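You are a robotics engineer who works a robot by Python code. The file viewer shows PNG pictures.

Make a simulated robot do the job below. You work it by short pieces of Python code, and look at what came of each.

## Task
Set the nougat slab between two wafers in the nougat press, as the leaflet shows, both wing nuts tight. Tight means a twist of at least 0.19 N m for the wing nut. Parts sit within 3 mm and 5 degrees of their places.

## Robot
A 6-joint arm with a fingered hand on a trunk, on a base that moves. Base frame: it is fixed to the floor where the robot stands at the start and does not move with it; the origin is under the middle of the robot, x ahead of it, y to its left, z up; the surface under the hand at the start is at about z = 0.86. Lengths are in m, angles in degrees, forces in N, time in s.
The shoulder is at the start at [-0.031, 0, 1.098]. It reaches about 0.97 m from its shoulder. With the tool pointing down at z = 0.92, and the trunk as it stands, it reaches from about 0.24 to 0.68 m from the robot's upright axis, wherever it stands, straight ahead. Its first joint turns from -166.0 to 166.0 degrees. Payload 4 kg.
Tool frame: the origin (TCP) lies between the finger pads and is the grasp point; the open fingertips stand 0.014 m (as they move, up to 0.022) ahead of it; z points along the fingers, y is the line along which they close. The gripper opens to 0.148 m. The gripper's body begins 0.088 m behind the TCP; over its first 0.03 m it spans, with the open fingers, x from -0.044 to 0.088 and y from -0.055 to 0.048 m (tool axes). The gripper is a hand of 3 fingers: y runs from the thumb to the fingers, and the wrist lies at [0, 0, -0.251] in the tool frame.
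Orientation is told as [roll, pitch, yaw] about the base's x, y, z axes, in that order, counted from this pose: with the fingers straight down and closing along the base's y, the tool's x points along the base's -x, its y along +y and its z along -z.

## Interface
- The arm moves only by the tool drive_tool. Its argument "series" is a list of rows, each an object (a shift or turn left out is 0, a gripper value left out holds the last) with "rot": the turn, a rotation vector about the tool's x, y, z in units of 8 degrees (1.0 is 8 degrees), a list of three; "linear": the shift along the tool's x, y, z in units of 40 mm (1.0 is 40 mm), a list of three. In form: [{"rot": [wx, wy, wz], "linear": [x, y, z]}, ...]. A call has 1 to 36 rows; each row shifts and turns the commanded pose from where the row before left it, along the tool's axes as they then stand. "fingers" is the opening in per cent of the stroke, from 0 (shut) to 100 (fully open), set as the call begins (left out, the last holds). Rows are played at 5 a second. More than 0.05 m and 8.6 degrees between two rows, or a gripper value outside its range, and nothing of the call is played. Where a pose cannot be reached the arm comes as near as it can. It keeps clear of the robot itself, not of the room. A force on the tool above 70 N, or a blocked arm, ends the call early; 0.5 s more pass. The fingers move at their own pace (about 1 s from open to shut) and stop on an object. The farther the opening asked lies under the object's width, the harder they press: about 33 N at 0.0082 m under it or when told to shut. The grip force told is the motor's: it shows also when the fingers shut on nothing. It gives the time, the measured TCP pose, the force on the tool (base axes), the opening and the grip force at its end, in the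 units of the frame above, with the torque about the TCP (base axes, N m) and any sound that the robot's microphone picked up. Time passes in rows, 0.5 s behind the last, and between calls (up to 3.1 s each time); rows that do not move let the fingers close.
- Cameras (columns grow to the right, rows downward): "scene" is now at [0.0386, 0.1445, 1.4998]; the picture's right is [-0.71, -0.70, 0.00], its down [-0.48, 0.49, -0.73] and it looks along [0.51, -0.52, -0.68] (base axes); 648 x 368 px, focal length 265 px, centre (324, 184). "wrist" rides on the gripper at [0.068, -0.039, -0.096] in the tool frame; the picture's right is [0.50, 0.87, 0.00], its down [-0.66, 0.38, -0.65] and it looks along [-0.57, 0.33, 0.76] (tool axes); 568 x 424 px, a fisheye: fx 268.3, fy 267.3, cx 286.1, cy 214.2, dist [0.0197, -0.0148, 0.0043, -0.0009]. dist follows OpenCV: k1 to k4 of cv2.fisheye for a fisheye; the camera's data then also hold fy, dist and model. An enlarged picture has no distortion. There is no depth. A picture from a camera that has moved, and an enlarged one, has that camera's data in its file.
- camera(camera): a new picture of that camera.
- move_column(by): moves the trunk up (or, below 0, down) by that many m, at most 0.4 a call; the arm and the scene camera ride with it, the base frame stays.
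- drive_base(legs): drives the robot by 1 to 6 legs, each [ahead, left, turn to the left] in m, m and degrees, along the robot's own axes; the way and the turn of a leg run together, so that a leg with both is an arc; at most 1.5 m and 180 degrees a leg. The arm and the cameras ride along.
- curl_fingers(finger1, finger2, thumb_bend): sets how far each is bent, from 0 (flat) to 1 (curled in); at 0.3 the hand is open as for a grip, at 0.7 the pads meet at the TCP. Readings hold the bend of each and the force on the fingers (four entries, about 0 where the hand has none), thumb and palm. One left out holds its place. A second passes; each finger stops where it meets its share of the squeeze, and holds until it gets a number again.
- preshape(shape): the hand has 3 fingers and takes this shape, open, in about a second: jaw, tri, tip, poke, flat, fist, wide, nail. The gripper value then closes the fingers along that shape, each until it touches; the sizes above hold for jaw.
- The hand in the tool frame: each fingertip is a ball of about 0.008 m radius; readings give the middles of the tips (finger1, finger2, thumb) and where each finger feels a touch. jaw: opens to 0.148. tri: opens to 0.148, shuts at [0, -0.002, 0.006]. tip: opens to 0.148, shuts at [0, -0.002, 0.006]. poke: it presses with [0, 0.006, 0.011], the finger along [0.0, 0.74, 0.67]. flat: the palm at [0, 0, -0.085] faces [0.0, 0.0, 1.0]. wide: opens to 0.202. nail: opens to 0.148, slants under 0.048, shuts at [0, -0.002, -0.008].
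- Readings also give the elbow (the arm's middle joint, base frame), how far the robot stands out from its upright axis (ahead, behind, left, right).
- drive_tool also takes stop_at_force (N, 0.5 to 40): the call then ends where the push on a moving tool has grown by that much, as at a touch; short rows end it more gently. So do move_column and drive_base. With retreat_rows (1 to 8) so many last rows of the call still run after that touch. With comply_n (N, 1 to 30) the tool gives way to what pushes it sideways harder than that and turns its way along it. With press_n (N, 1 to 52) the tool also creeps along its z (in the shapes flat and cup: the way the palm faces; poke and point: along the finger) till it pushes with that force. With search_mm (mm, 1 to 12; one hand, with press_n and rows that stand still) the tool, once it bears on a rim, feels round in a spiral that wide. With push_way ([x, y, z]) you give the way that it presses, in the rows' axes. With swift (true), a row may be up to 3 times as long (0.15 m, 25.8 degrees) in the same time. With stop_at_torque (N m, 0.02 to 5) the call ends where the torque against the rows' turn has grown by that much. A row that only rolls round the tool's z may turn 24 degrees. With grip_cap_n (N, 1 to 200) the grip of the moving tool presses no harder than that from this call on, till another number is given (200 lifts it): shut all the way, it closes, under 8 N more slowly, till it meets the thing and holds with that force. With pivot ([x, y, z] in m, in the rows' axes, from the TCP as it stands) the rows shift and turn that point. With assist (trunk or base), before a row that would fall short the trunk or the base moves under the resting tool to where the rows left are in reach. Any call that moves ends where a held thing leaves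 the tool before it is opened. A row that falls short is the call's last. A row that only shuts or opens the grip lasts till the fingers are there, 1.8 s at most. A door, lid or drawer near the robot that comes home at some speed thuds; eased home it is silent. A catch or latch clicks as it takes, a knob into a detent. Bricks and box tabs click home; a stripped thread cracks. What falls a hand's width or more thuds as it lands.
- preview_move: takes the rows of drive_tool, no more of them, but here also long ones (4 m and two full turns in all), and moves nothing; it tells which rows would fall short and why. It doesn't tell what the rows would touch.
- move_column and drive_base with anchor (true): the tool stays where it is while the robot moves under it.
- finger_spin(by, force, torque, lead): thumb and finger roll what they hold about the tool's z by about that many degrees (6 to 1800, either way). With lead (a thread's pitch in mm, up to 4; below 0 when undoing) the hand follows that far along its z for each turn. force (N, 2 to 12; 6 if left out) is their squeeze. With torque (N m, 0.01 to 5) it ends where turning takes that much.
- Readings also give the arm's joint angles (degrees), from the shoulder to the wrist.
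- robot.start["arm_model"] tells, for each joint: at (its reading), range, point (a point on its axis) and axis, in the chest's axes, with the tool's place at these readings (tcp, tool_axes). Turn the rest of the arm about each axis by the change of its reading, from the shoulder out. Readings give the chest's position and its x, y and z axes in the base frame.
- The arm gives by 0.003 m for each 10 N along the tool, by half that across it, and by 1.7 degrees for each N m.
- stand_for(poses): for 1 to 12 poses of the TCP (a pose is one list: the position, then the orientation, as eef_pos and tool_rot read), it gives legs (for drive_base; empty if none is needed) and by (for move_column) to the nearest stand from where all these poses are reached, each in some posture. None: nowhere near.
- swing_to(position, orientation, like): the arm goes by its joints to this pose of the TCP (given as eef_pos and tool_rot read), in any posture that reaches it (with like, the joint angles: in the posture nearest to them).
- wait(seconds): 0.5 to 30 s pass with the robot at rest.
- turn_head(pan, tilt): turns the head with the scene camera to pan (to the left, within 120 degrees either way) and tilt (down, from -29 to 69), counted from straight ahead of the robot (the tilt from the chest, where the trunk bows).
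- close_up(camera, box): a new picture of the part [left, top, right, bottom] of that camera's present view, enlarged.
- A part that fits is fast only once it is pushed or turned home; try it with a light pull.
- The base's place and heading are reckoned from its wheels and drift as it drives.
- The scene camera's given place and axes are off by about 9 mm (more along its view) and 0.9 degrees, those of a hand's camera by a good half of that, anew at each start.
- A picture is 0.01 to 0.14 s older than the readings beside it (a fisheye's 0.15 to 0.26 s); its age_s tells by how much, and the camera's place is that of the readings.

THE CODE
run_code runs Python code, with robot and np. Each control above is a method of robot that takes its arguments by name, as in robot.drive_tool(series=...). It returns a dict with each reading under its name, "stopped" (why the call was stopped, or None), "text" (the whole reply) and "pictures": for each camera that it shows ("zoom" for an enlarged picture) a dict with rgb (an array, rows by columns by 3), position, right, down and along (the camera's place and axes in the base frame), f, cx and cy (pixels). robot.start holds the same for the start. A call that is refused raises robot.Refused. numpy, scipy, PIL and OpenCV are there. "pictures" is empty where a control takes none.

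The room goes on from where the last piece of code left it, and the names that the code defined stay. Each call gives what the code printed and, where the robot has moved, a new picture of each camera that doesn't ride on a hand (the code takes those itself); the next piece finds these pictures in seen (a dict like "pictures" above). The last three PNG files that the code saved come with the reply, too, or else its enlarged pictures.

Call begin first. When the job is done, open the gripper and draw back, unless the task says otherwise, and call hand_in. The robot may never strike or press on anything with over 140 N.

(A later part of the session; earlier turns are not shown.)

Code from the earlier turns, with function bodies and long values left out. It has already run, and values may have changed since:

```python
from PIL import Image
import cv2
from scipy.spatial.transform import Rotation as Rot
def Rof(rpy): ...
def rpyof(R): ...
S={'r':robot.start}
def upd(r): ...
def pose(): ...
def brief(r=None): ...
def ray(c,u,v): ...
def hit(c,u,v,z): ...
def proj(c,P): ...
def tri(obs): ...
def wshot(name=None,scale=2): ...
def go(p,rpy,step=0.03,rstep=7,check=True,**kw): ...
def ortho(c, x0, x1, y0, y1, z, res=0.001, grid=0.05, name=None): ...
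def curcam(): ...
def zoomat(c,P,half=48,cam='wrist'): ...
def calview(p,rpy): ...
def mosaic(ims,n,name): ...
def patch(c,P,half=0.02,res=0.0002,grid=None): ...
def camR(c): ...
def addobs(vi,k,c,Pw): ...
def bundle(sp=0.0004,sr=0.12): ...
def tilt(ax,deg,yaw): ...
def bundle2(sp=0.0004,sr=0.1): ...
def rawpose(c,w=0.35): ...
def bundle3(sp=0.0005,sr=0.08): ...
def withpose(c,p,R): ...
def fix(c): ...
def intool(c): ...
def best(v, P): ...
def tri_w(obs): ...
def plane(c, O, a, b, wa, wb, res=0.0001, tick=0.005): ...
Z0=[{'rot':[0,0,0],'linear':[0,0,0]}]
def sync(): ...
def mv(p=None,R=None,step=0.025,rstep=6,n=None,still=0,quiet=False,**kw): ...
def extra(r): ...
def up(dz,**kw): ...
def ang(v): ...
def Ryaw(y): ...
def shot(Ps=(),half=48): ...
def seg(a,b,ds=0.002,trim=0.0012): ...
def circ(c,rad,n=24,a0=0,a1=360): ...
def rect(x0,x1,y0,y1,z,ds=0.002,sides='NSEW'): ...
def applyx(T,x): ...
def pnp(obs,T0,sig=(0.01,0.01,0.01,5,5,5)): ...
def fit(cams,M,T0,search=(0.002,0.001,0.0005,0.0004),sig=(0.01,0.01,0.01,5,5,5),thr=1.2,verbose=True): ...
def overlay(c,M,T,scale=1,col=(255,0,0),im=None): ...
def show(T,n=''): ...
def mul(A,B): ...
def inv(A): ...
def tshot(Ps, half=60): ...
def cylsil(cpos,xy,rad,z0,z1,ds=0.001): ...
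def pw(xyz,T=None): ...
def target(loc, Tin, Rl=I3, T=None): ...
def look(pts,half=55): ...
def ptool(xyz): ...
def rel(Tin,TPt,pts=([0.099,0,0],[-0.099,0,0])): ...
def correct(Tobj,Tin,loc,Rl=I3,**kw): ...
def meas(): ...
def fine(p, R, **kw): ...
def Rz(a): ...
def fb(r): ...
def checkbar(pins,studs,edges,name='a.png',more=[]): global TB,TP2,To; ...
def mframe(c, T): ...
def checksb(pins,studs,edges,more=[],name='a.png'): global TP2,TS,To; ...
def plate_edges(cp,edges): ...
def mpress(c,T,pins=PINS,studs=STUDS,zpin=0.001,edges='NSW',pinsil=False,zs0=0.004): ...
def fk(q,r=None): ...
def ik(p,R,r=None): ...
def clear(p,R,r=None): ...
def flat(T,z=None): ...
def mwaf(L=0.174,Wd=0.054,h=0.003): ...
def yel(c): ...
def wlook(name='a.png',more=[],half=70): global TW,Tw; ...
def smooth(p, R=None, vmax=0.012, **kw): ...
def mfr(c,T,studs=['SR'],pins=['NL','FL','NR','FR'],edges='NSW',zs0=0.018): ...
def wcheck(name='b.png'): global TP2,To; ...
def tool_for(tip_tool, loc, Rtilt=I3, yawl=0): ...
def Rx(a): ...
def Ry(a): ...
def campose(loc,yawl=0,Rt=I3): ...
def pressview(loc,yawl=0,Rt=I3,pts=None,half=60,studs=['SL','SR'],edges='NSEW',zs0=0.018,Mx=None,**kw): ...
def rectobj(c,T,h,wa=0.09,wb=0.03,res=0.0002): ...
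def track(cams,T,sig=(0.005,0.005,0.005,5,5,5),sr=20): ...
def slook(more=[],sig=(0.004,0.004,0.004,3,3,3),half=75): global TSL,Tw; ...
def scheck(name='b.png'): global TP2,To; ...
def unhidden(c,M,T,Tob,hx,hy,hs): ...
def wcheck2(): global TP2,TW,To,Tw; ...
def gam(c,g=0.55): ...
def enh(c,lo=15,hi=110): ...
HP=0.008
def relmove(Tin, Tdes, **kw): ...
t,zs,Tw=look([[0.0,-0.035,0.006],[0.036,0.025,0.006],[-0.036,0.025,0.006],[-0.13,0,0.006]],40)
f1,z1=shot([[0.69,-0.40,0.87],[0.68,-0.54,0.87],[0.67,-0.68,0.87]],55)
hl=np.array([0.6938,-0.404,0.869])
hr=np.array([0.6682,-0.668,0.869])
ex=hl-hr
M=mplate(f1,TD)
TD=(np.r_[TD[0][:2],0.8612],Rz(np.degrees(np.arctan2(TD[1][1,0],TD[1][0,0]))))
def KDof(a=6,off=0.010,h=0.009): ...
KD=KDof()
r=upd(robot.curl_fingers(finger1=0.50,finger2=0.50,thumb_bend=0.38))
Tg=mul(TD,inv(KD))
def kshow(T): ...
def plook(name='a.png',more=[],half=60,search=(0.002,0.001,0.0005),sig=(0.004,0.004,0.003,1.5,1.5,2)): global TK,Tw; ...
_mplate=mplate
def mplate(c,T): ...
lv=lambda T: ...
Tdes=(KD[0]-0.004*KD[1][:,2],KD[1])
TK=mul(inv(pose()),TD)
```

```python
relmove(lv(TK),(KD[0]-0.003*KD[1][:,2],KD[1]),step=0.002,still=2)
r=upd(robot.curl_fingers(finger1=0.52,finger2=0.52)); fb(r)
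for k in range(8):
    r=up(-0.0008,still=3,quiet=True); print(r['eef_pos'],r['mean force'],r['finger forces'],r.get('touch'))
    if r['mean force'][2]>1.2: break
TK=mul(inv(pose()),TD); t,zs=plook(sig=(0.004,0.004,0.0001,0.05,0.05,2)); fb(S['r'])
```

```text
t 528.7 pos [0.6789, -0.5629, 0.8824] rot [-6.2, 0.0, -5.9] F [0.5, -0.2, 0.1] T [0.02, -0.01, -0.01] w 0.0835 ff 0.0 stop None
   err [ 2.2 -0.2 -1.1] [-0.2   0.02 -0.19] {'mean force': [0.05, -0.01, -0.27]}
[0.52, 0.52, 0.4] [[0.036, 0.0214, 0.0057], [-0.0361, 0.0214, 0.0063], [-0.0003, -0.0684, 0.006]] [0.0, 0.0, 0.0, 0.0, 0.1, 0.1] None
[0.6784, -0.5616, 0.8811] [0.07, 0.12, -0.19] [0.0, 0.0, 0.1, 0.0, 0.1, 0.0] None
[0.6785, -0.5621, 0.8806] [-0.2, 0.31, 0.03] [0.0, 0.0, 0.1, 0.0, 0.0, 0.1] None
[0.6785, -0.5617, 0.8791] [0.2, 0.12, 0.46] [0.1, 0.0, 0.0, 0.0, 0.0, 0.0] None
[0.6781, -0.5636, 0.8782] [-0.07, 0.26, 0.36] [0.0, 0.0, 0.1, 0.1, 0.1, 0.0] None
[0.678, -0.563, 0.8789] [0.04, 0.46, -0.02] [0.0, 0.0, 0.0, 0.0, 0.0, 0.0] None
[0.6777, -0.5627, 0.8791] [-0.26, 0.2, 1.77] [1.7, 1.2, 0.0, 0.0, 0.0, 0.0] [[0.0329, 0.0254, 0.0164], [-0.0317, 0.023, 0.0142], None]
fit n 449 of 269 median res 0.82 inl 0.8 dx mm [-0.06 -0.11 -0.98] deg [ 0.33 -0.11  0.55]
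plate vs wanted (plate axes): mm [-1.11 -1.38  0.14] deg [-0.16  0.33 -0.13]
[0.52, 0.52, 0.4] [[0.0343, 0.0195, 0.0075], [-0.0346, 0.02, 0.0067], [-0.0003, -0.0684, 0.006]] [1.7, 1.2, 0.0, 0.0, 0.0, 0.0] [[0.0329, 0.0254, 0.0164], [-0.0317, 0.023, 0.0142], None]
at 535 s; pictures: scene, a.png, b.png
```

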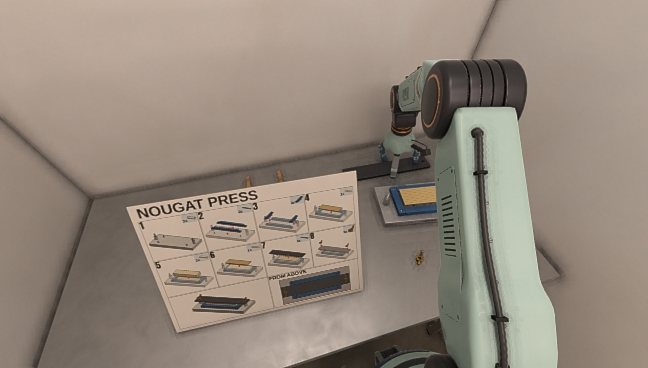

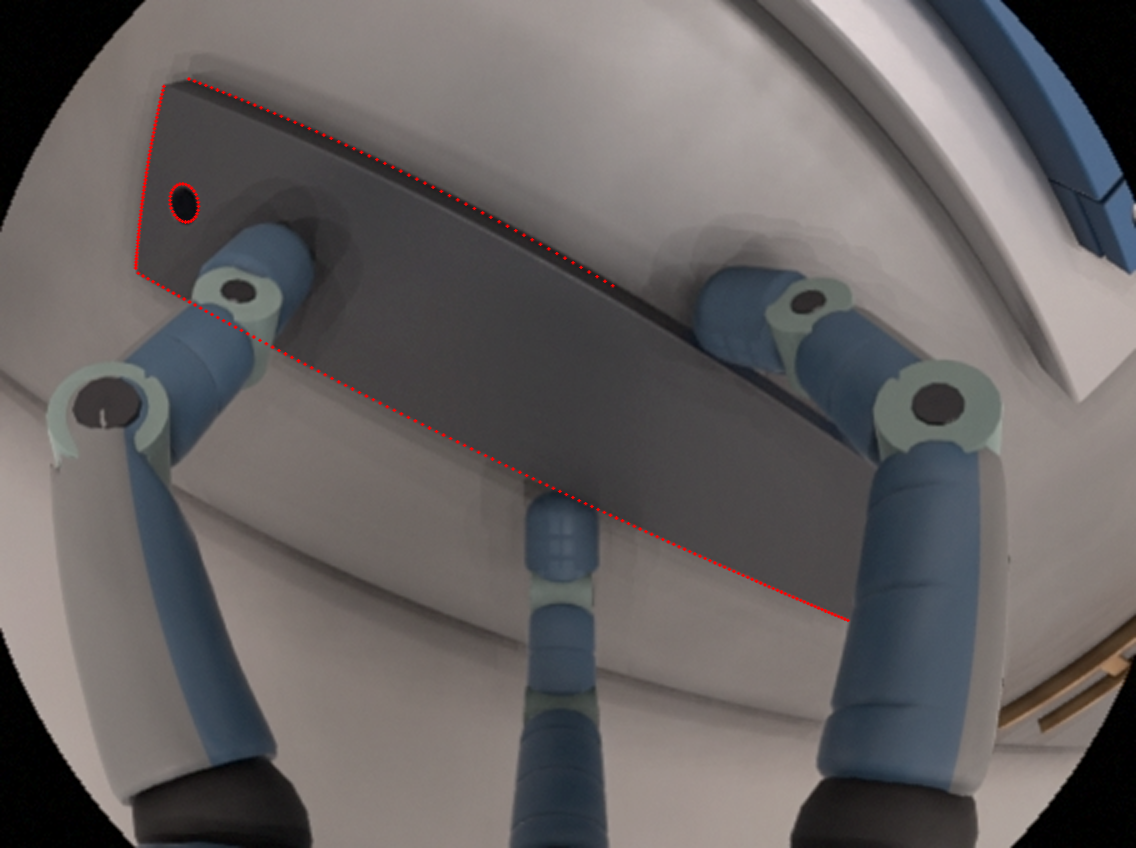

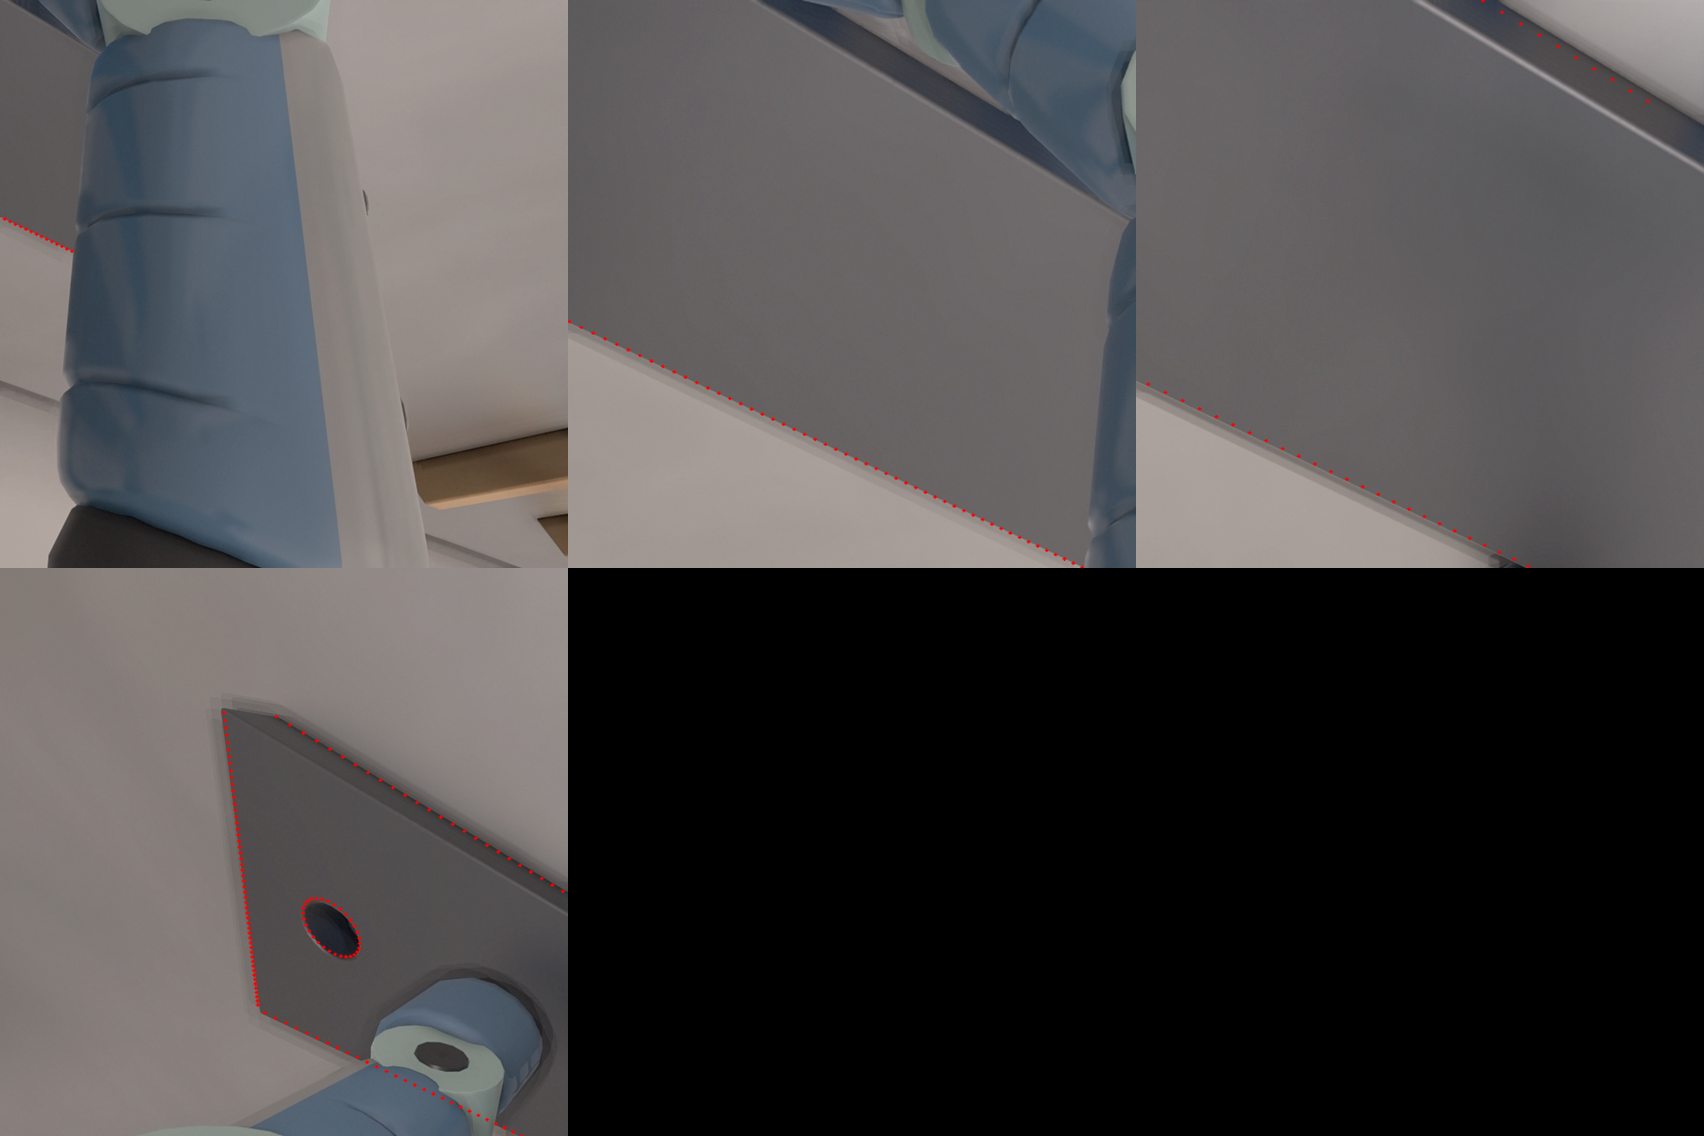

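```python
r=up(0.0005,still=2,quiet=True); fb(r)
for bf in [0.532,0.542,0.55,0.557,0.564]:
    r=upd(robot.curl_fingers(finger1=bf,finger2=bf)); fb(r); print('   ',r['eef_pos'],r['ft_force'])
    if min(r['finger forces'][:2])>8: break
r=upd(robot.wait(seconds=1)); fb(r); brief(r)
t,zs=plook(sig=(0.003,0.003,0.001,1,1,2))
```

```text
RESYNC
[0.52, 0.52, 0.4] [[0.0354, 0.0206, 0.0064], [-0.0347, 0.0215, 0.0053], [-0.0003, -0.0684, 0.006]] [0.0, 0.0, 0.0, 0.1, 0.0, 0.0] None
[0.53, 0.54, 0.4] [[0.0355, 0.0189, 0.0062], [-0.0332, 0.019, 0.0064], [-0.0003, -0.0684, 0.006]] [0.8, 1.3, 0.0, 0.0, 0.0, 0.1] [[0.0294, 0.0214, 0.0087], [-0.0267, 0.0189, 0.0058], None]
    [0.6777, -0.5627, 0.8785] [1.0, 0.5, -1.2]
[0.54, 0.52, 0.4] [[0.0331, 0.0193, 0.0059], [-0.0352, 0.0198, 0.0057], [-0.0003, -0.0684, 0.006]] [0.3, 1.7, 0.0, 0.1, 0.0, 0.0] [[0.026, 0.0195, 0.006], [-0.0286, 0.0207, 0.0069], None]
    [0.6778, -0.5628, 0.8786] [2.0, 0.6, 0.1]
[0.54, 0.52, 0.4] [[0.0306, 0.024, 0.0049], [-0.0344, 0.0231, 0.0052], [-0.0003, -0.0684, 0.006]] [8.6, 7.4, 0.1, 0.0, 0.1, 0.0] [[0.0261, 0.0246, 0.0058], [-0.0281, 0.0233, 0.0053], None]
    [0.6772, -0.5621, 0.8775] [-1.2, 0.3, -1.5]
[0.53, 0.53, 0.4] [[0.0332, 0.0206, 0.0058], [-0.0342, 0.0209, 0.0058], [-0.0003, -0.0684, 0.006]] [2.8, 2.2, 0.0, 0.1, 0.0, 0.0] [[0.0275, 0.0202, 0.0071], [-0.0274, 0.0216, 0.0058], None]
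    [0.6784, -0.5619, 0.8772] [-0.3, -1.3, -0.2]
[0.56, 0.54, 0.4] [[0.0316, 0.0088, 0.0072], [-0.0326, 0.0164, 0.0055], [-0.0003, -0.0684, 0.006]] [4.9, 5.6, 0.0, 0.0, 0.1, 0.0] [[0.0268, 0.0096, 0.0071], [-0.0266, 0.0166, 0.0064], None]
    [0.6779, -0.5628, 0.8769] [-0.7, 1.1, -1.2]
[0.56, 0.54, 0.4] [[0.0316, 0.0088, 0.0072], [-0.0326, 0.0164, 0.0055], [-0.0003, -0.0684, 0.006]] [4.9, 5.5, 0.0, 0.0, 0.0, 0.0] [[0.0267, 0.0099, 0.0069], [-0.0275, 0.0175, 0.0071], None]
t 543.5 pos [0.6779, -0.5628, 0.877] rot [-6.2, -0.2, -6.1] F [1.4, 0.2, 0.2] T [0.01, -0.06, -0.17] w 0.0687 ff 5.6 stop None
fit n 441 of 269 median res 0.35 inl 0.93 dx mm [ 2.67 -0.88 -2.49] deg [-0.55  0.15 -1.41]
plate vs wanted (plate axes): mm [-1.73  1.28  2.71] deg [ 0.13 -0.23  1.26]
at 544 s; pictures: scene, a.png, b.png
```

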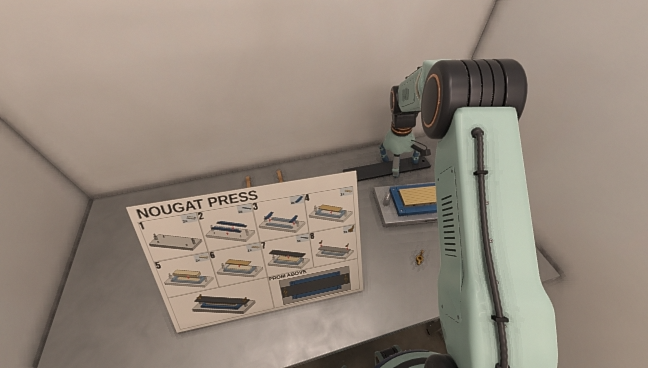

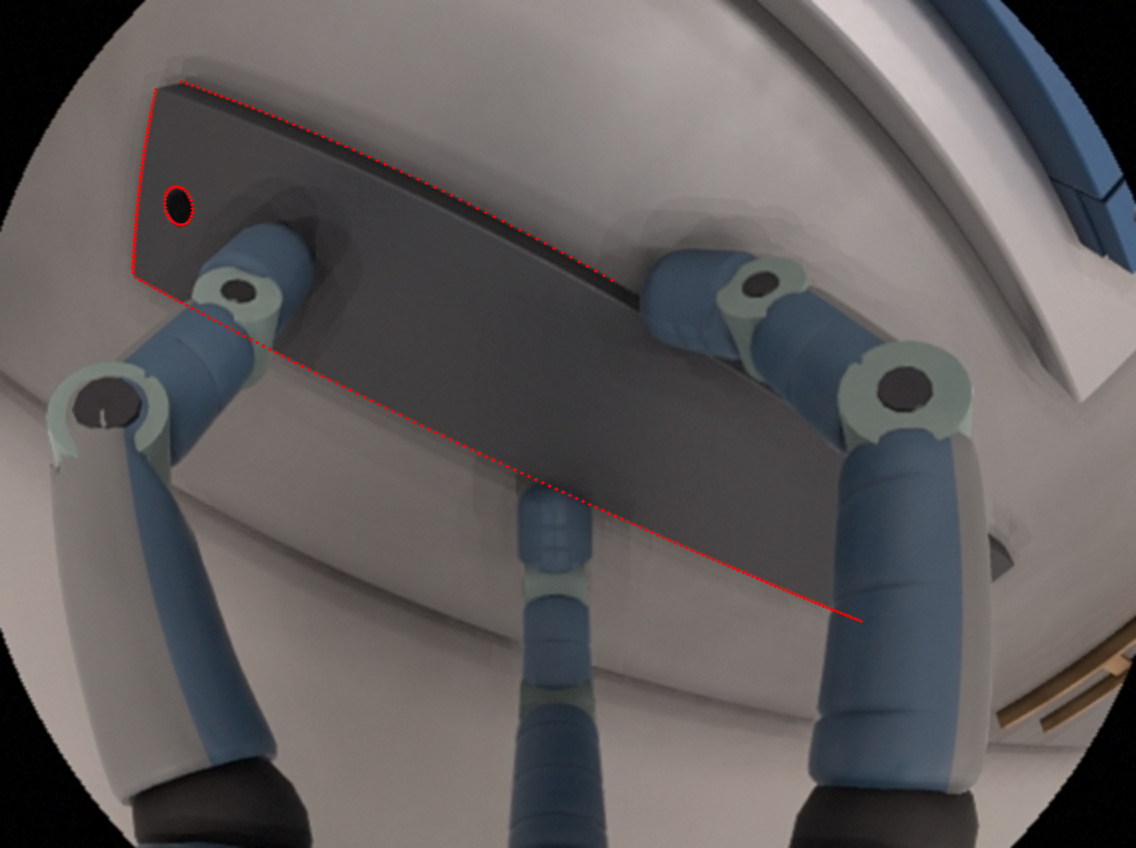

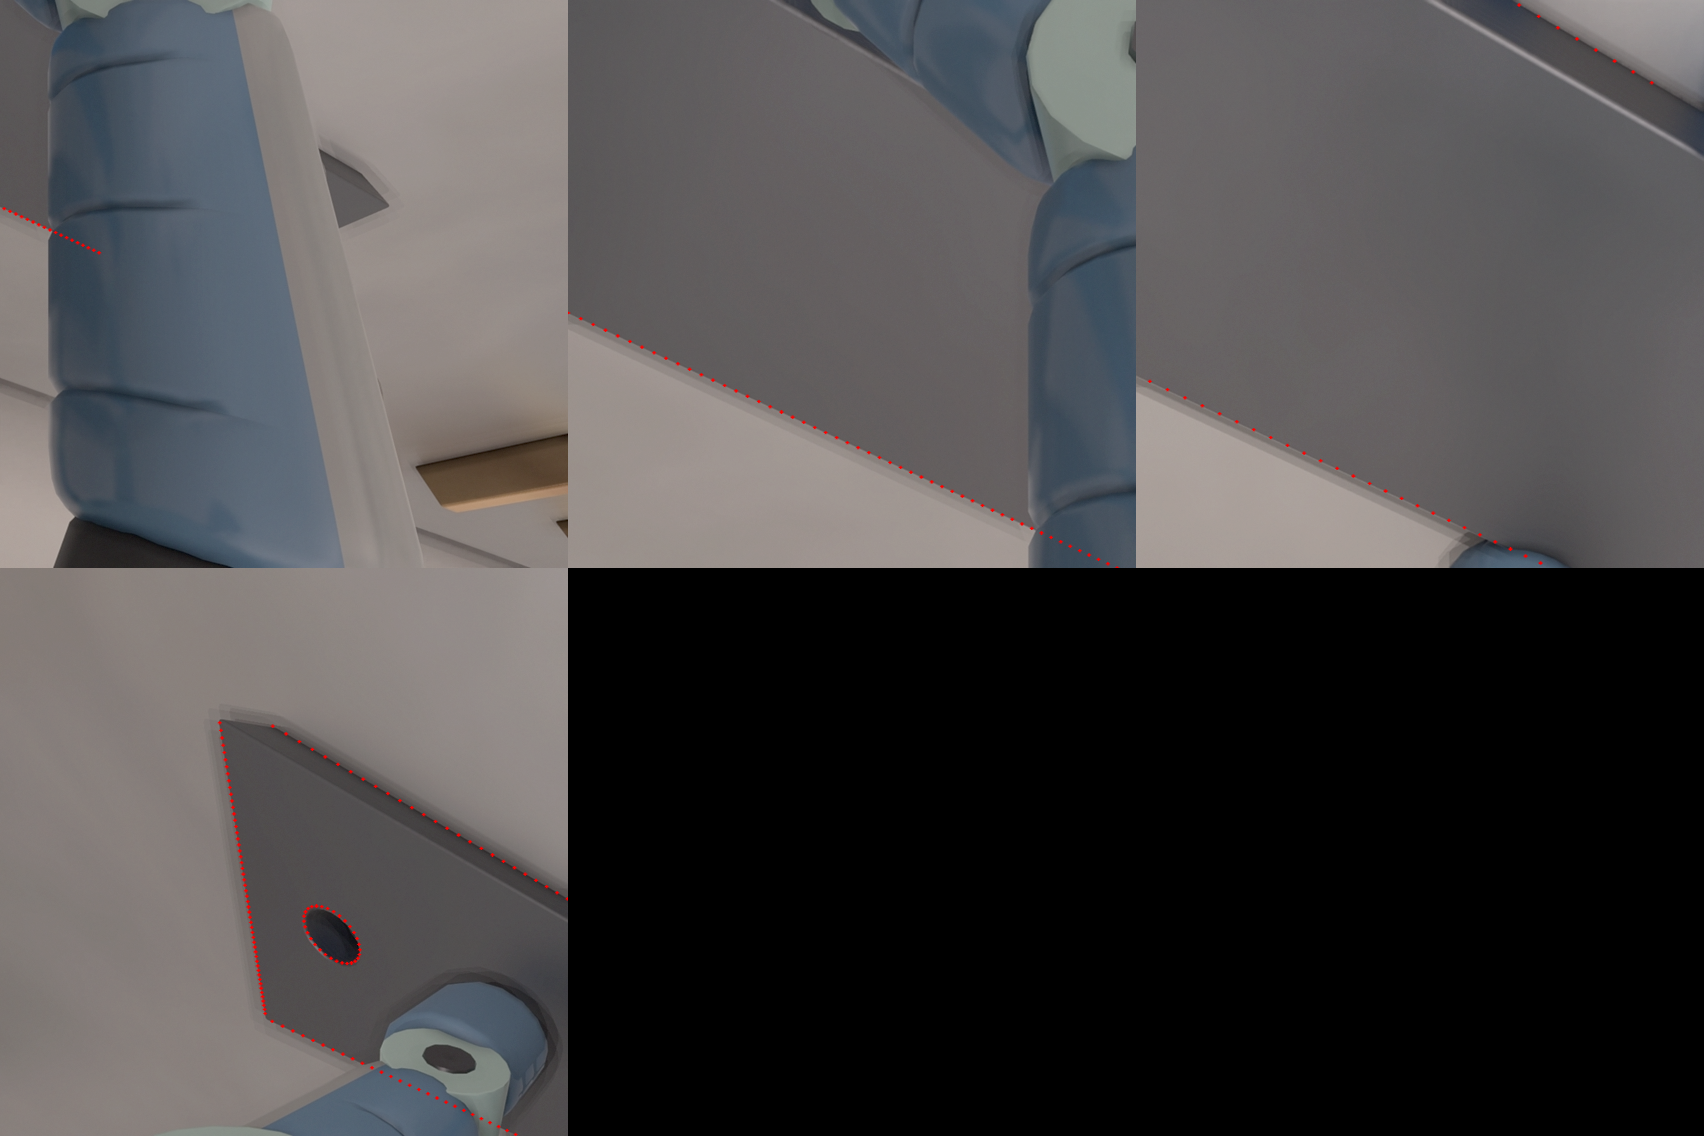

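```python
for k in range(3):
    r=up(0.0015,step=0.0008,still=3); fb(r)
r=upd(robot.wait(seconds=1)); fb(r); brief(r); print(r['mean force'] if 'mean force' in r else '')
t,zs,Tw=look([pw(q,TK) for q in [[0.125,0,HP],[-0.04,0.0,HP],[-0.125,0.005,HP]]],60)
Image.fromarray(overlay(gam(t,0.8),mplate(t,TK),TK,2)).save('a.png')
```

```text
t 544.6 pos [0.6766, -0.5626, 0.8786] rot [-6.2, -0.1, -6.1] F [0.3, 0.9, -1.4] T [0.05, -0.01, -0.1] w 0.0679 ff 5.1 stop None
   err [-0.9  0.2 -1.5] [-0.01 -0.1  -0.2 ] {'mean force': [0.19, 0.07, -1.52], 'touch': [[0.0272, 0.0089, 0.0068], [-0.0276, 0.0168, 0.0064], None]}
[0.57, 0.54, 0.4] [[0.0328, 0.0088, 0.0058], [-0.0326, 0.0164, 0.0055], [-0.0003, -0.0684, 0.006]] [4.5, 4.9, 0.0, 0.0, 0.0, 0.0] [[0.0272, 0.0089, 0.0068], [-0.0276, 0.0168, 0.0064], None]
t 545.7 pos [0.6766, -0.5634, 0.882] rot [-6.2, -0.2, -6.0] F [-0.7, 1.3, 3.1] T [-0.01, 0.03, -0.05] w 0.0647 ff 4.6 stop None
   err [-0.9 -0.6  0.4] [-0.02 -0.2  -0.1 ] {'mean force': [0.09, 0.35, 2.6], 'touch': [[0.0275, 0.0067, 0.012], [-0.0269, 0.0177, 0.0105], None]}
[0.59, 0.55, 0.4] [[0.0303, 0.0056, 0.0048], [-0.0305, 0.0165, 0.0064], [-0.0003, -0.0684, 0.006]] [4.7, 3.7, 0.0, 0.1, 0.0, 0.0] [[0.0275, 0.0067, 0.012], [-0.0269, 0.0177, 0.0105], None]
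t 546.8 pos [0.6773, -0.5629, 0.8828] rot [-6.2, -0.2, -6.0] F [0.4, 0.2, 1.2] T [0.01, -0.05, -0.03] w 0.0646 ff 3.5 stop None
   err [-0.2 -0.1 -0.3] [-0.02 -0.2  -0.1 ] {'mean force': [0.26, 0.25, 1.33], 'touch': [[0.0269, 0.0082, 0.014], [-0.0268, 0.0188, 0.0113], None]}
[0.59, 0.56, 0.4] [[0.0303, 0.0056, 0.0048], [-0.0295, 0.0164, 0.006], [-0.0003, -0.0684, 0.006]] [3.7, 3.7, 0.0, 0.0, 0.0, 0.1] [[0.0269, 0.0082, 0.014], [-0.0268, 0.0188, 0.0113], None]
[0.59, 0.56, 0.4] [[0.0303, 0.0056, 0.0048], [-0.0295, 0.0164, 0.006], [-0.0003, -0.0684, 0.006]] [3.7, 3.7, 0.1, 0.1, 0.1, 0.0] [[0.0271, 0.0082, 0.0134], [-0.0265, 0.0181, 0.0103], None]
t 547.8 pos [0.6773, -0.5629, 0.8828] rot [-6.2, -0.2, -5.9] F [-0.3, 0.5, 2.4] T [0.04, -0.07, -0.03] w 0.0646 ff 3.4 stop None
[-0.14, -0.02, 1.56]
at 548 s; pictures: scene, a.png
```

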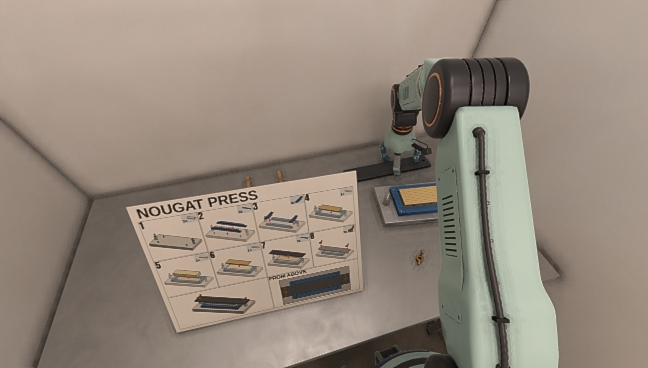

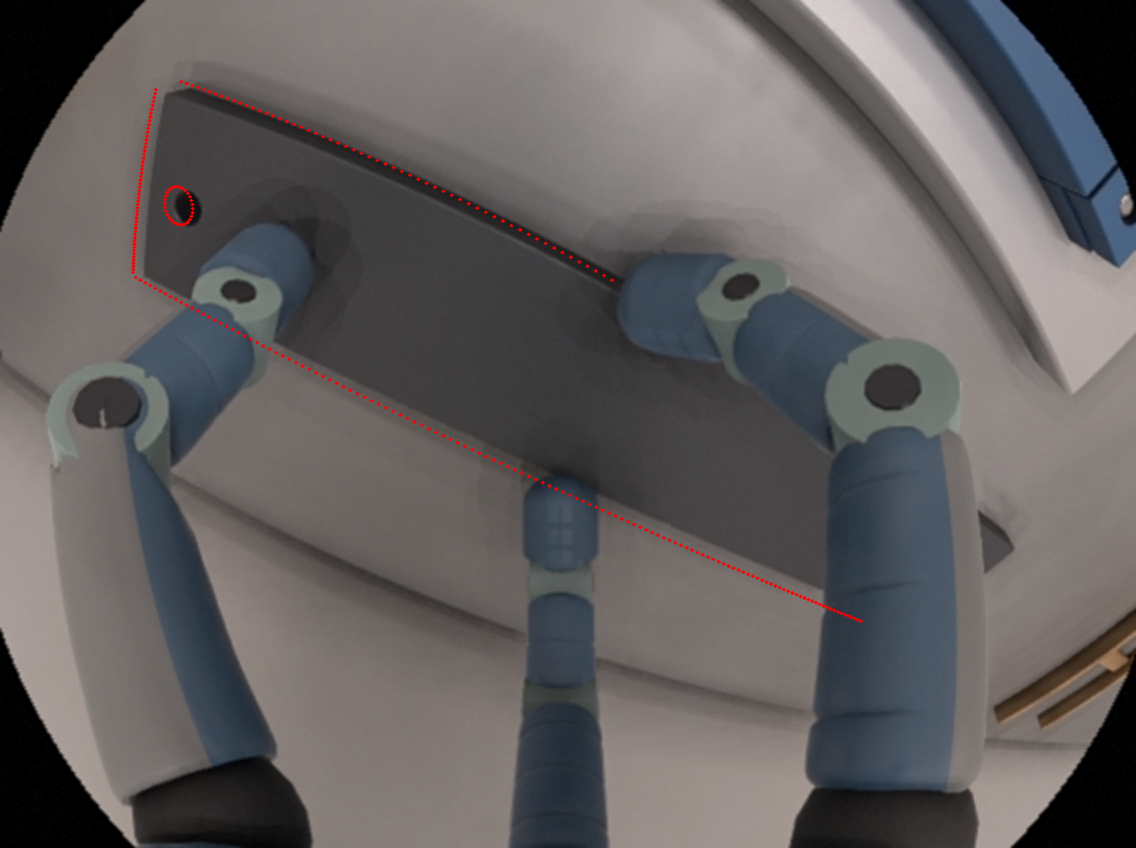

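```python
r=upd(robot.curl_fingers(finger1=0.49,finger2=0.49)); fb(r)
robot.drive_tool(series=Z0,grip_cap_n=32); sync()
TK=mul(inv(pose()),TD); TK=(TK[0]+[0.002,0,0],TK[1]@Rz(1.2))
t,zs=plook(search=(0.003,0.0015,0.0006),sig=(0.004,0.004,0.0005,0.2,0.2,2))
Tn=mul(pose(),TK); TD=(np.r_[Tn[0][:2],0.8612],Rz(np.degrees(np.arctan2(Tn[1][1,0],Tn[1][0,0])))); show(TD)
relmove(lv(TK),(KD[0]-0.0015*KD[1][:,2],KD[1]),step=0.002,still=3)
TK=mul(inv(pose()),TD); t,zs=plook(sig=(0.004,0.004,0.0005,0.2,0.2,2)); fb(S['r'])
```

```text
[0.49, 0.49, 0.4] [[0.041, 0.0239, 0.0063], [-0.0415, 0.023, 0.006], [-0.0003, -0.0684, 0.006]] [0.1, 0.1, 0.0, 0.1, 0.0, 0.0] None
fit n 469 of 269 median res 0.35 inl 0.92 dx mm [ 0.92 -1.4  -1.96] deg [-0.05 -0.08 -0.67]
plate vs wanted (plate axes): mm [-2.22  1.64 -1.45] deg [ 0.09 -0.25  2.28]
 [ 678.87 -535.69  861.2 ] [ 0.    0.   86.38]
t 550.4 pos [0.6767, -0.5653, 0.8814] rot [-6.2, -0.1, -3.6] F [0.4, 0.0, -0.9] T [0.02, 0.02, 0.0] w 0.0841 ff 0.0 stop None
   err [-0.3 -0.5 -0.6] [ 0.   -0.01  0.02] {'mean force': [0.12, -0.03, -0.48]}
fit n 464 of 269 median res 0.38 inl 0.94 dx mm [ 0.31 -0.98 -1.5 ] deg [-0.05 -0.03  0.03]
plate vs wanted (plate axes): mm [-0.33  0.04 -1.44] deg [ 0.06 -0.25 -0.05]
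[0.49, 0.49, 0.4] [[0.041, 0.0239, 0.0063], [-0.0415, 0.023, 0.006], [0.0005, -0.0667, 0.0063]] [0.1, 0.0, 0.0, 0.0, 0.0, 0.1] None
at 550 s; pictures: scene, a.png, b.png
```

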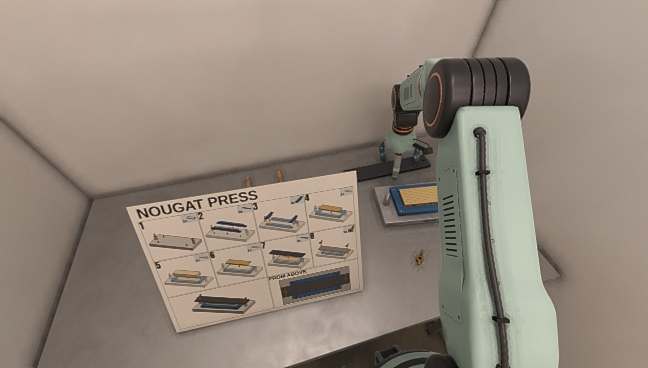

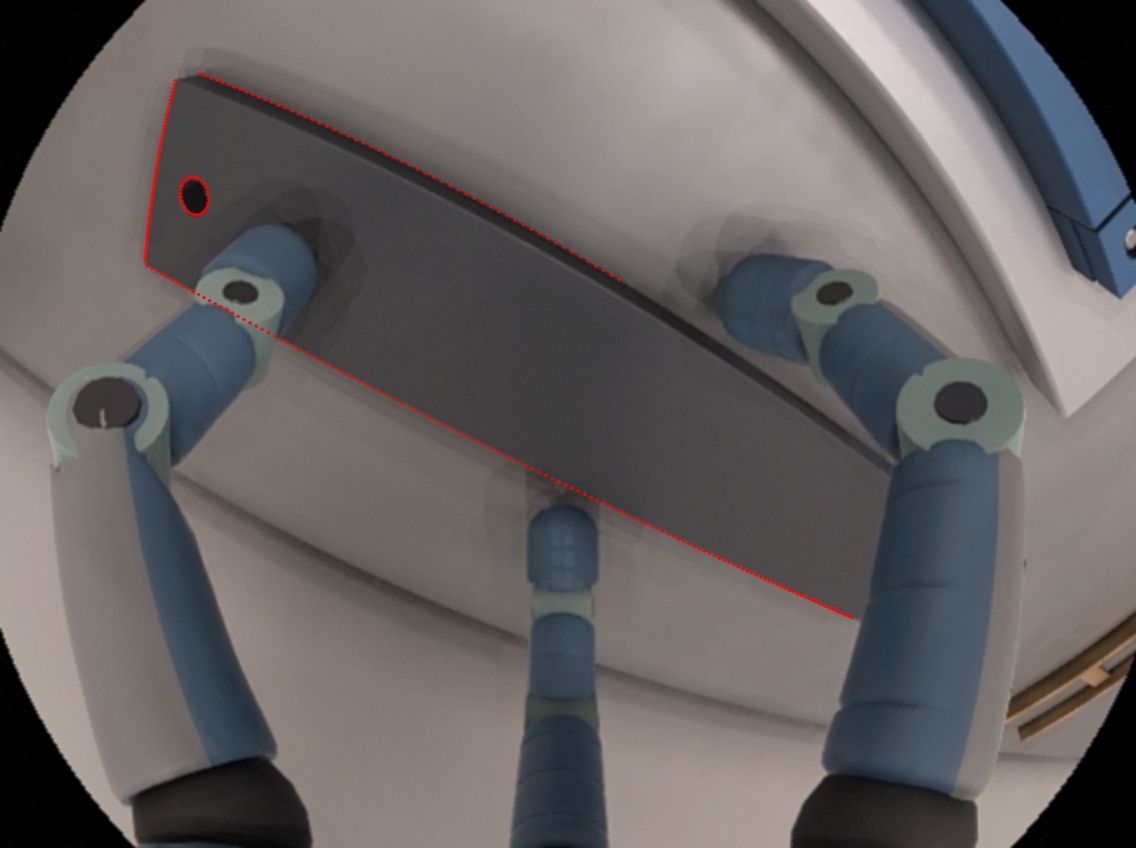

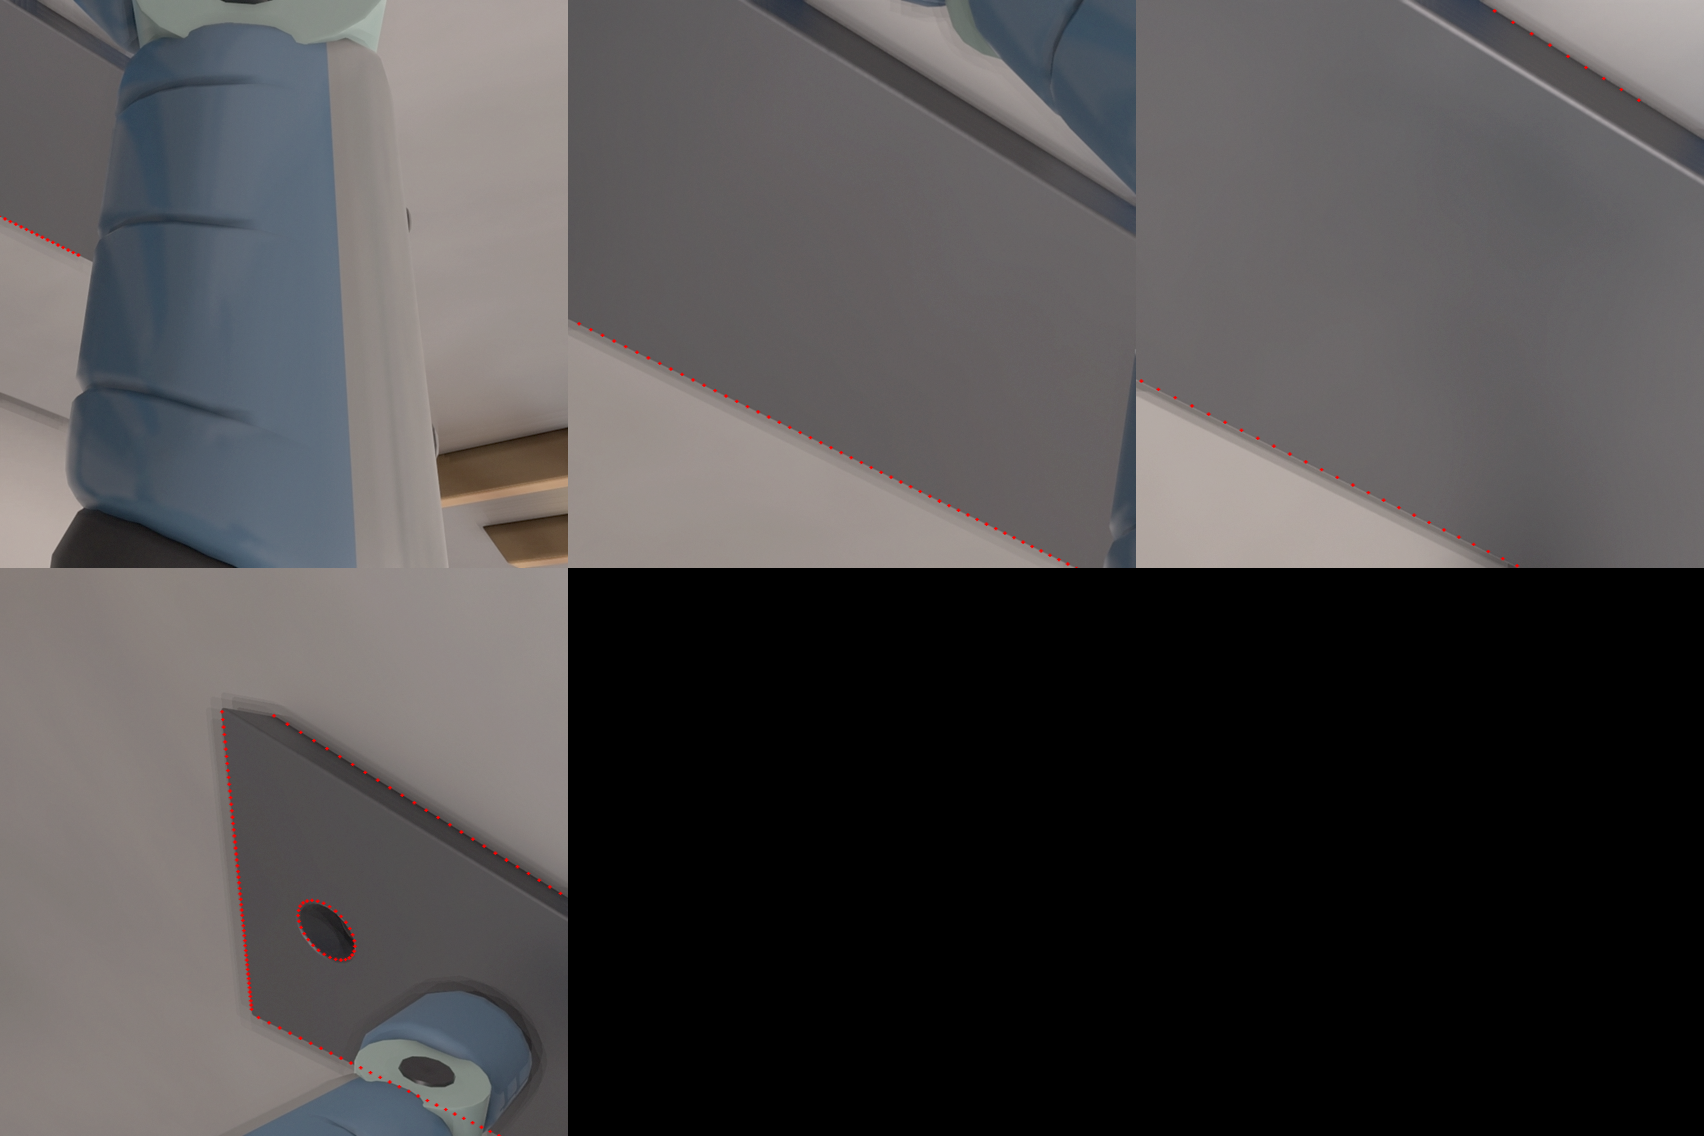

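```python
r=upd(robot.curl_fingers(finger1=0.515,finger2=0.515)); fb(r)
r=up(-0.003,step=0.001,still=3); fb(r)
r=upd(robot.curl_fingers(finger1=0.60,finger2=0.60)); fb(r); brief(r)
r=upd(robot.wait(seconds=1)); fb(r); brief(r); print(r.get('mean force'))
r=upd(robot.wait(seconds=1)); fb(r); brief(r); print(r.get('mean force'))
t,zs=plook(search=(0.004,0.002,0.0006),sig=(0.004,0.004,0.002,1,1,2))
```

```text
[0.51, 0.51, 0.4] [[0.037, 0.0202, 0.0065], [-0.0383, 0.0227, 0.0056], [0.0005, -0.0667, 0.0063]] [0.0, 0.0, 0.0, 0.0, 0.0, 0.1] None
t 552.8 pos [0.677, -0.5664, 0.879] rot [-6.2, -0.1, -3.6] F [0.6, 0.7, 0.2] T [-0.01, 0.01, 0.03] w 0.0809 ff 0.2 stop None
   err [ 0.  -1.6  0. ] [ 0.   -0.01  0.02] {'mean force': [0.12, -0.12, 0.07]}
[0.51, 0.51, 0.4] [[0.037, 0.0202, 0.0065], [-0.0383, 0.0227, 0.0056], [0.0005, -0.0667, 0.0063]] [0.0, 0.0, 0.1, 0.1, 0.0, 0.0] None
[0.55, 0.55, 0.4] [[0.0319, 0.0143, 0.0073], [-0.033, 0.0138, 0.008], [0.0005, -0.0667, 0.0063]] [9.7, 9.4, 0.1, 0.0, 0.1, 0.1] [[0.0277, 0.014, 0.0092], [-0.0266, 0.015, 0.0092], None]
t 553.7 pos [0.6769, -0.5645, 0.8789] rot [-6.0, -0.1, -3.5] F [-0.1, 2.3, 1.4] T [0.01, 0.04, 0.04] w 0.072 ff 10.1 stop None
[0.55, 0.55, 0.4] [[0.0319, 0.0143, 0.0073], [-0.0332, 0.0149, 0.0077], [0.0005, -0.0667, 0.0063]] [9.6, 9.7, 0.0, 0.1, 0.0, 0.0] [[0.027, 0.0145, 0.0098], [-0.0266, 0.0152, 0.0088], None]
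t 554.7 pos [0.6769, -0.5646, 0.8788] rot [-6.0, -0.1, -3.5] F [0.2, 1.8, 2.7] T [0.04, 0.03, 0.02] w 0.0724 ff 9.7 stop None
[0.34, 1.94, 1.9]
[0.55, 0.55, 0.4] [[0.0319, 0.0143, 0.0073], [-0.0332, 0.0149, 0.0077], [0.0005, -0.0667, 0.0063]] [9.6, 9.8, 0.0, 0.1, 0.0, 0.0] [[0.0276, 0.0137, 0.0088], [-0.0271, 0.0149, 0.0096], None]
t 555.7 pos [0.6769, -0.5646, 0.8788] rot [-6.0, -0.1, -3.5] F [0.7, 1.4, 1.5] T [0.06, 0.04, 0.0] w 0.0724 ff 9.5 stop None
[0.5, 1.79, 2.12]
fit n 306 of 269 median res 0.34 inl 0.92 dx mm [ 0.37  4.5  -1.79] deg [ 0.06 -0.65  0.26]
plate vs wanted (plate axes): mm [ 4.33  0.41 -0.13] deg [-0.61 -0.19 -0.25]
at 556 s; pictures: scene, a.png, b.png
```

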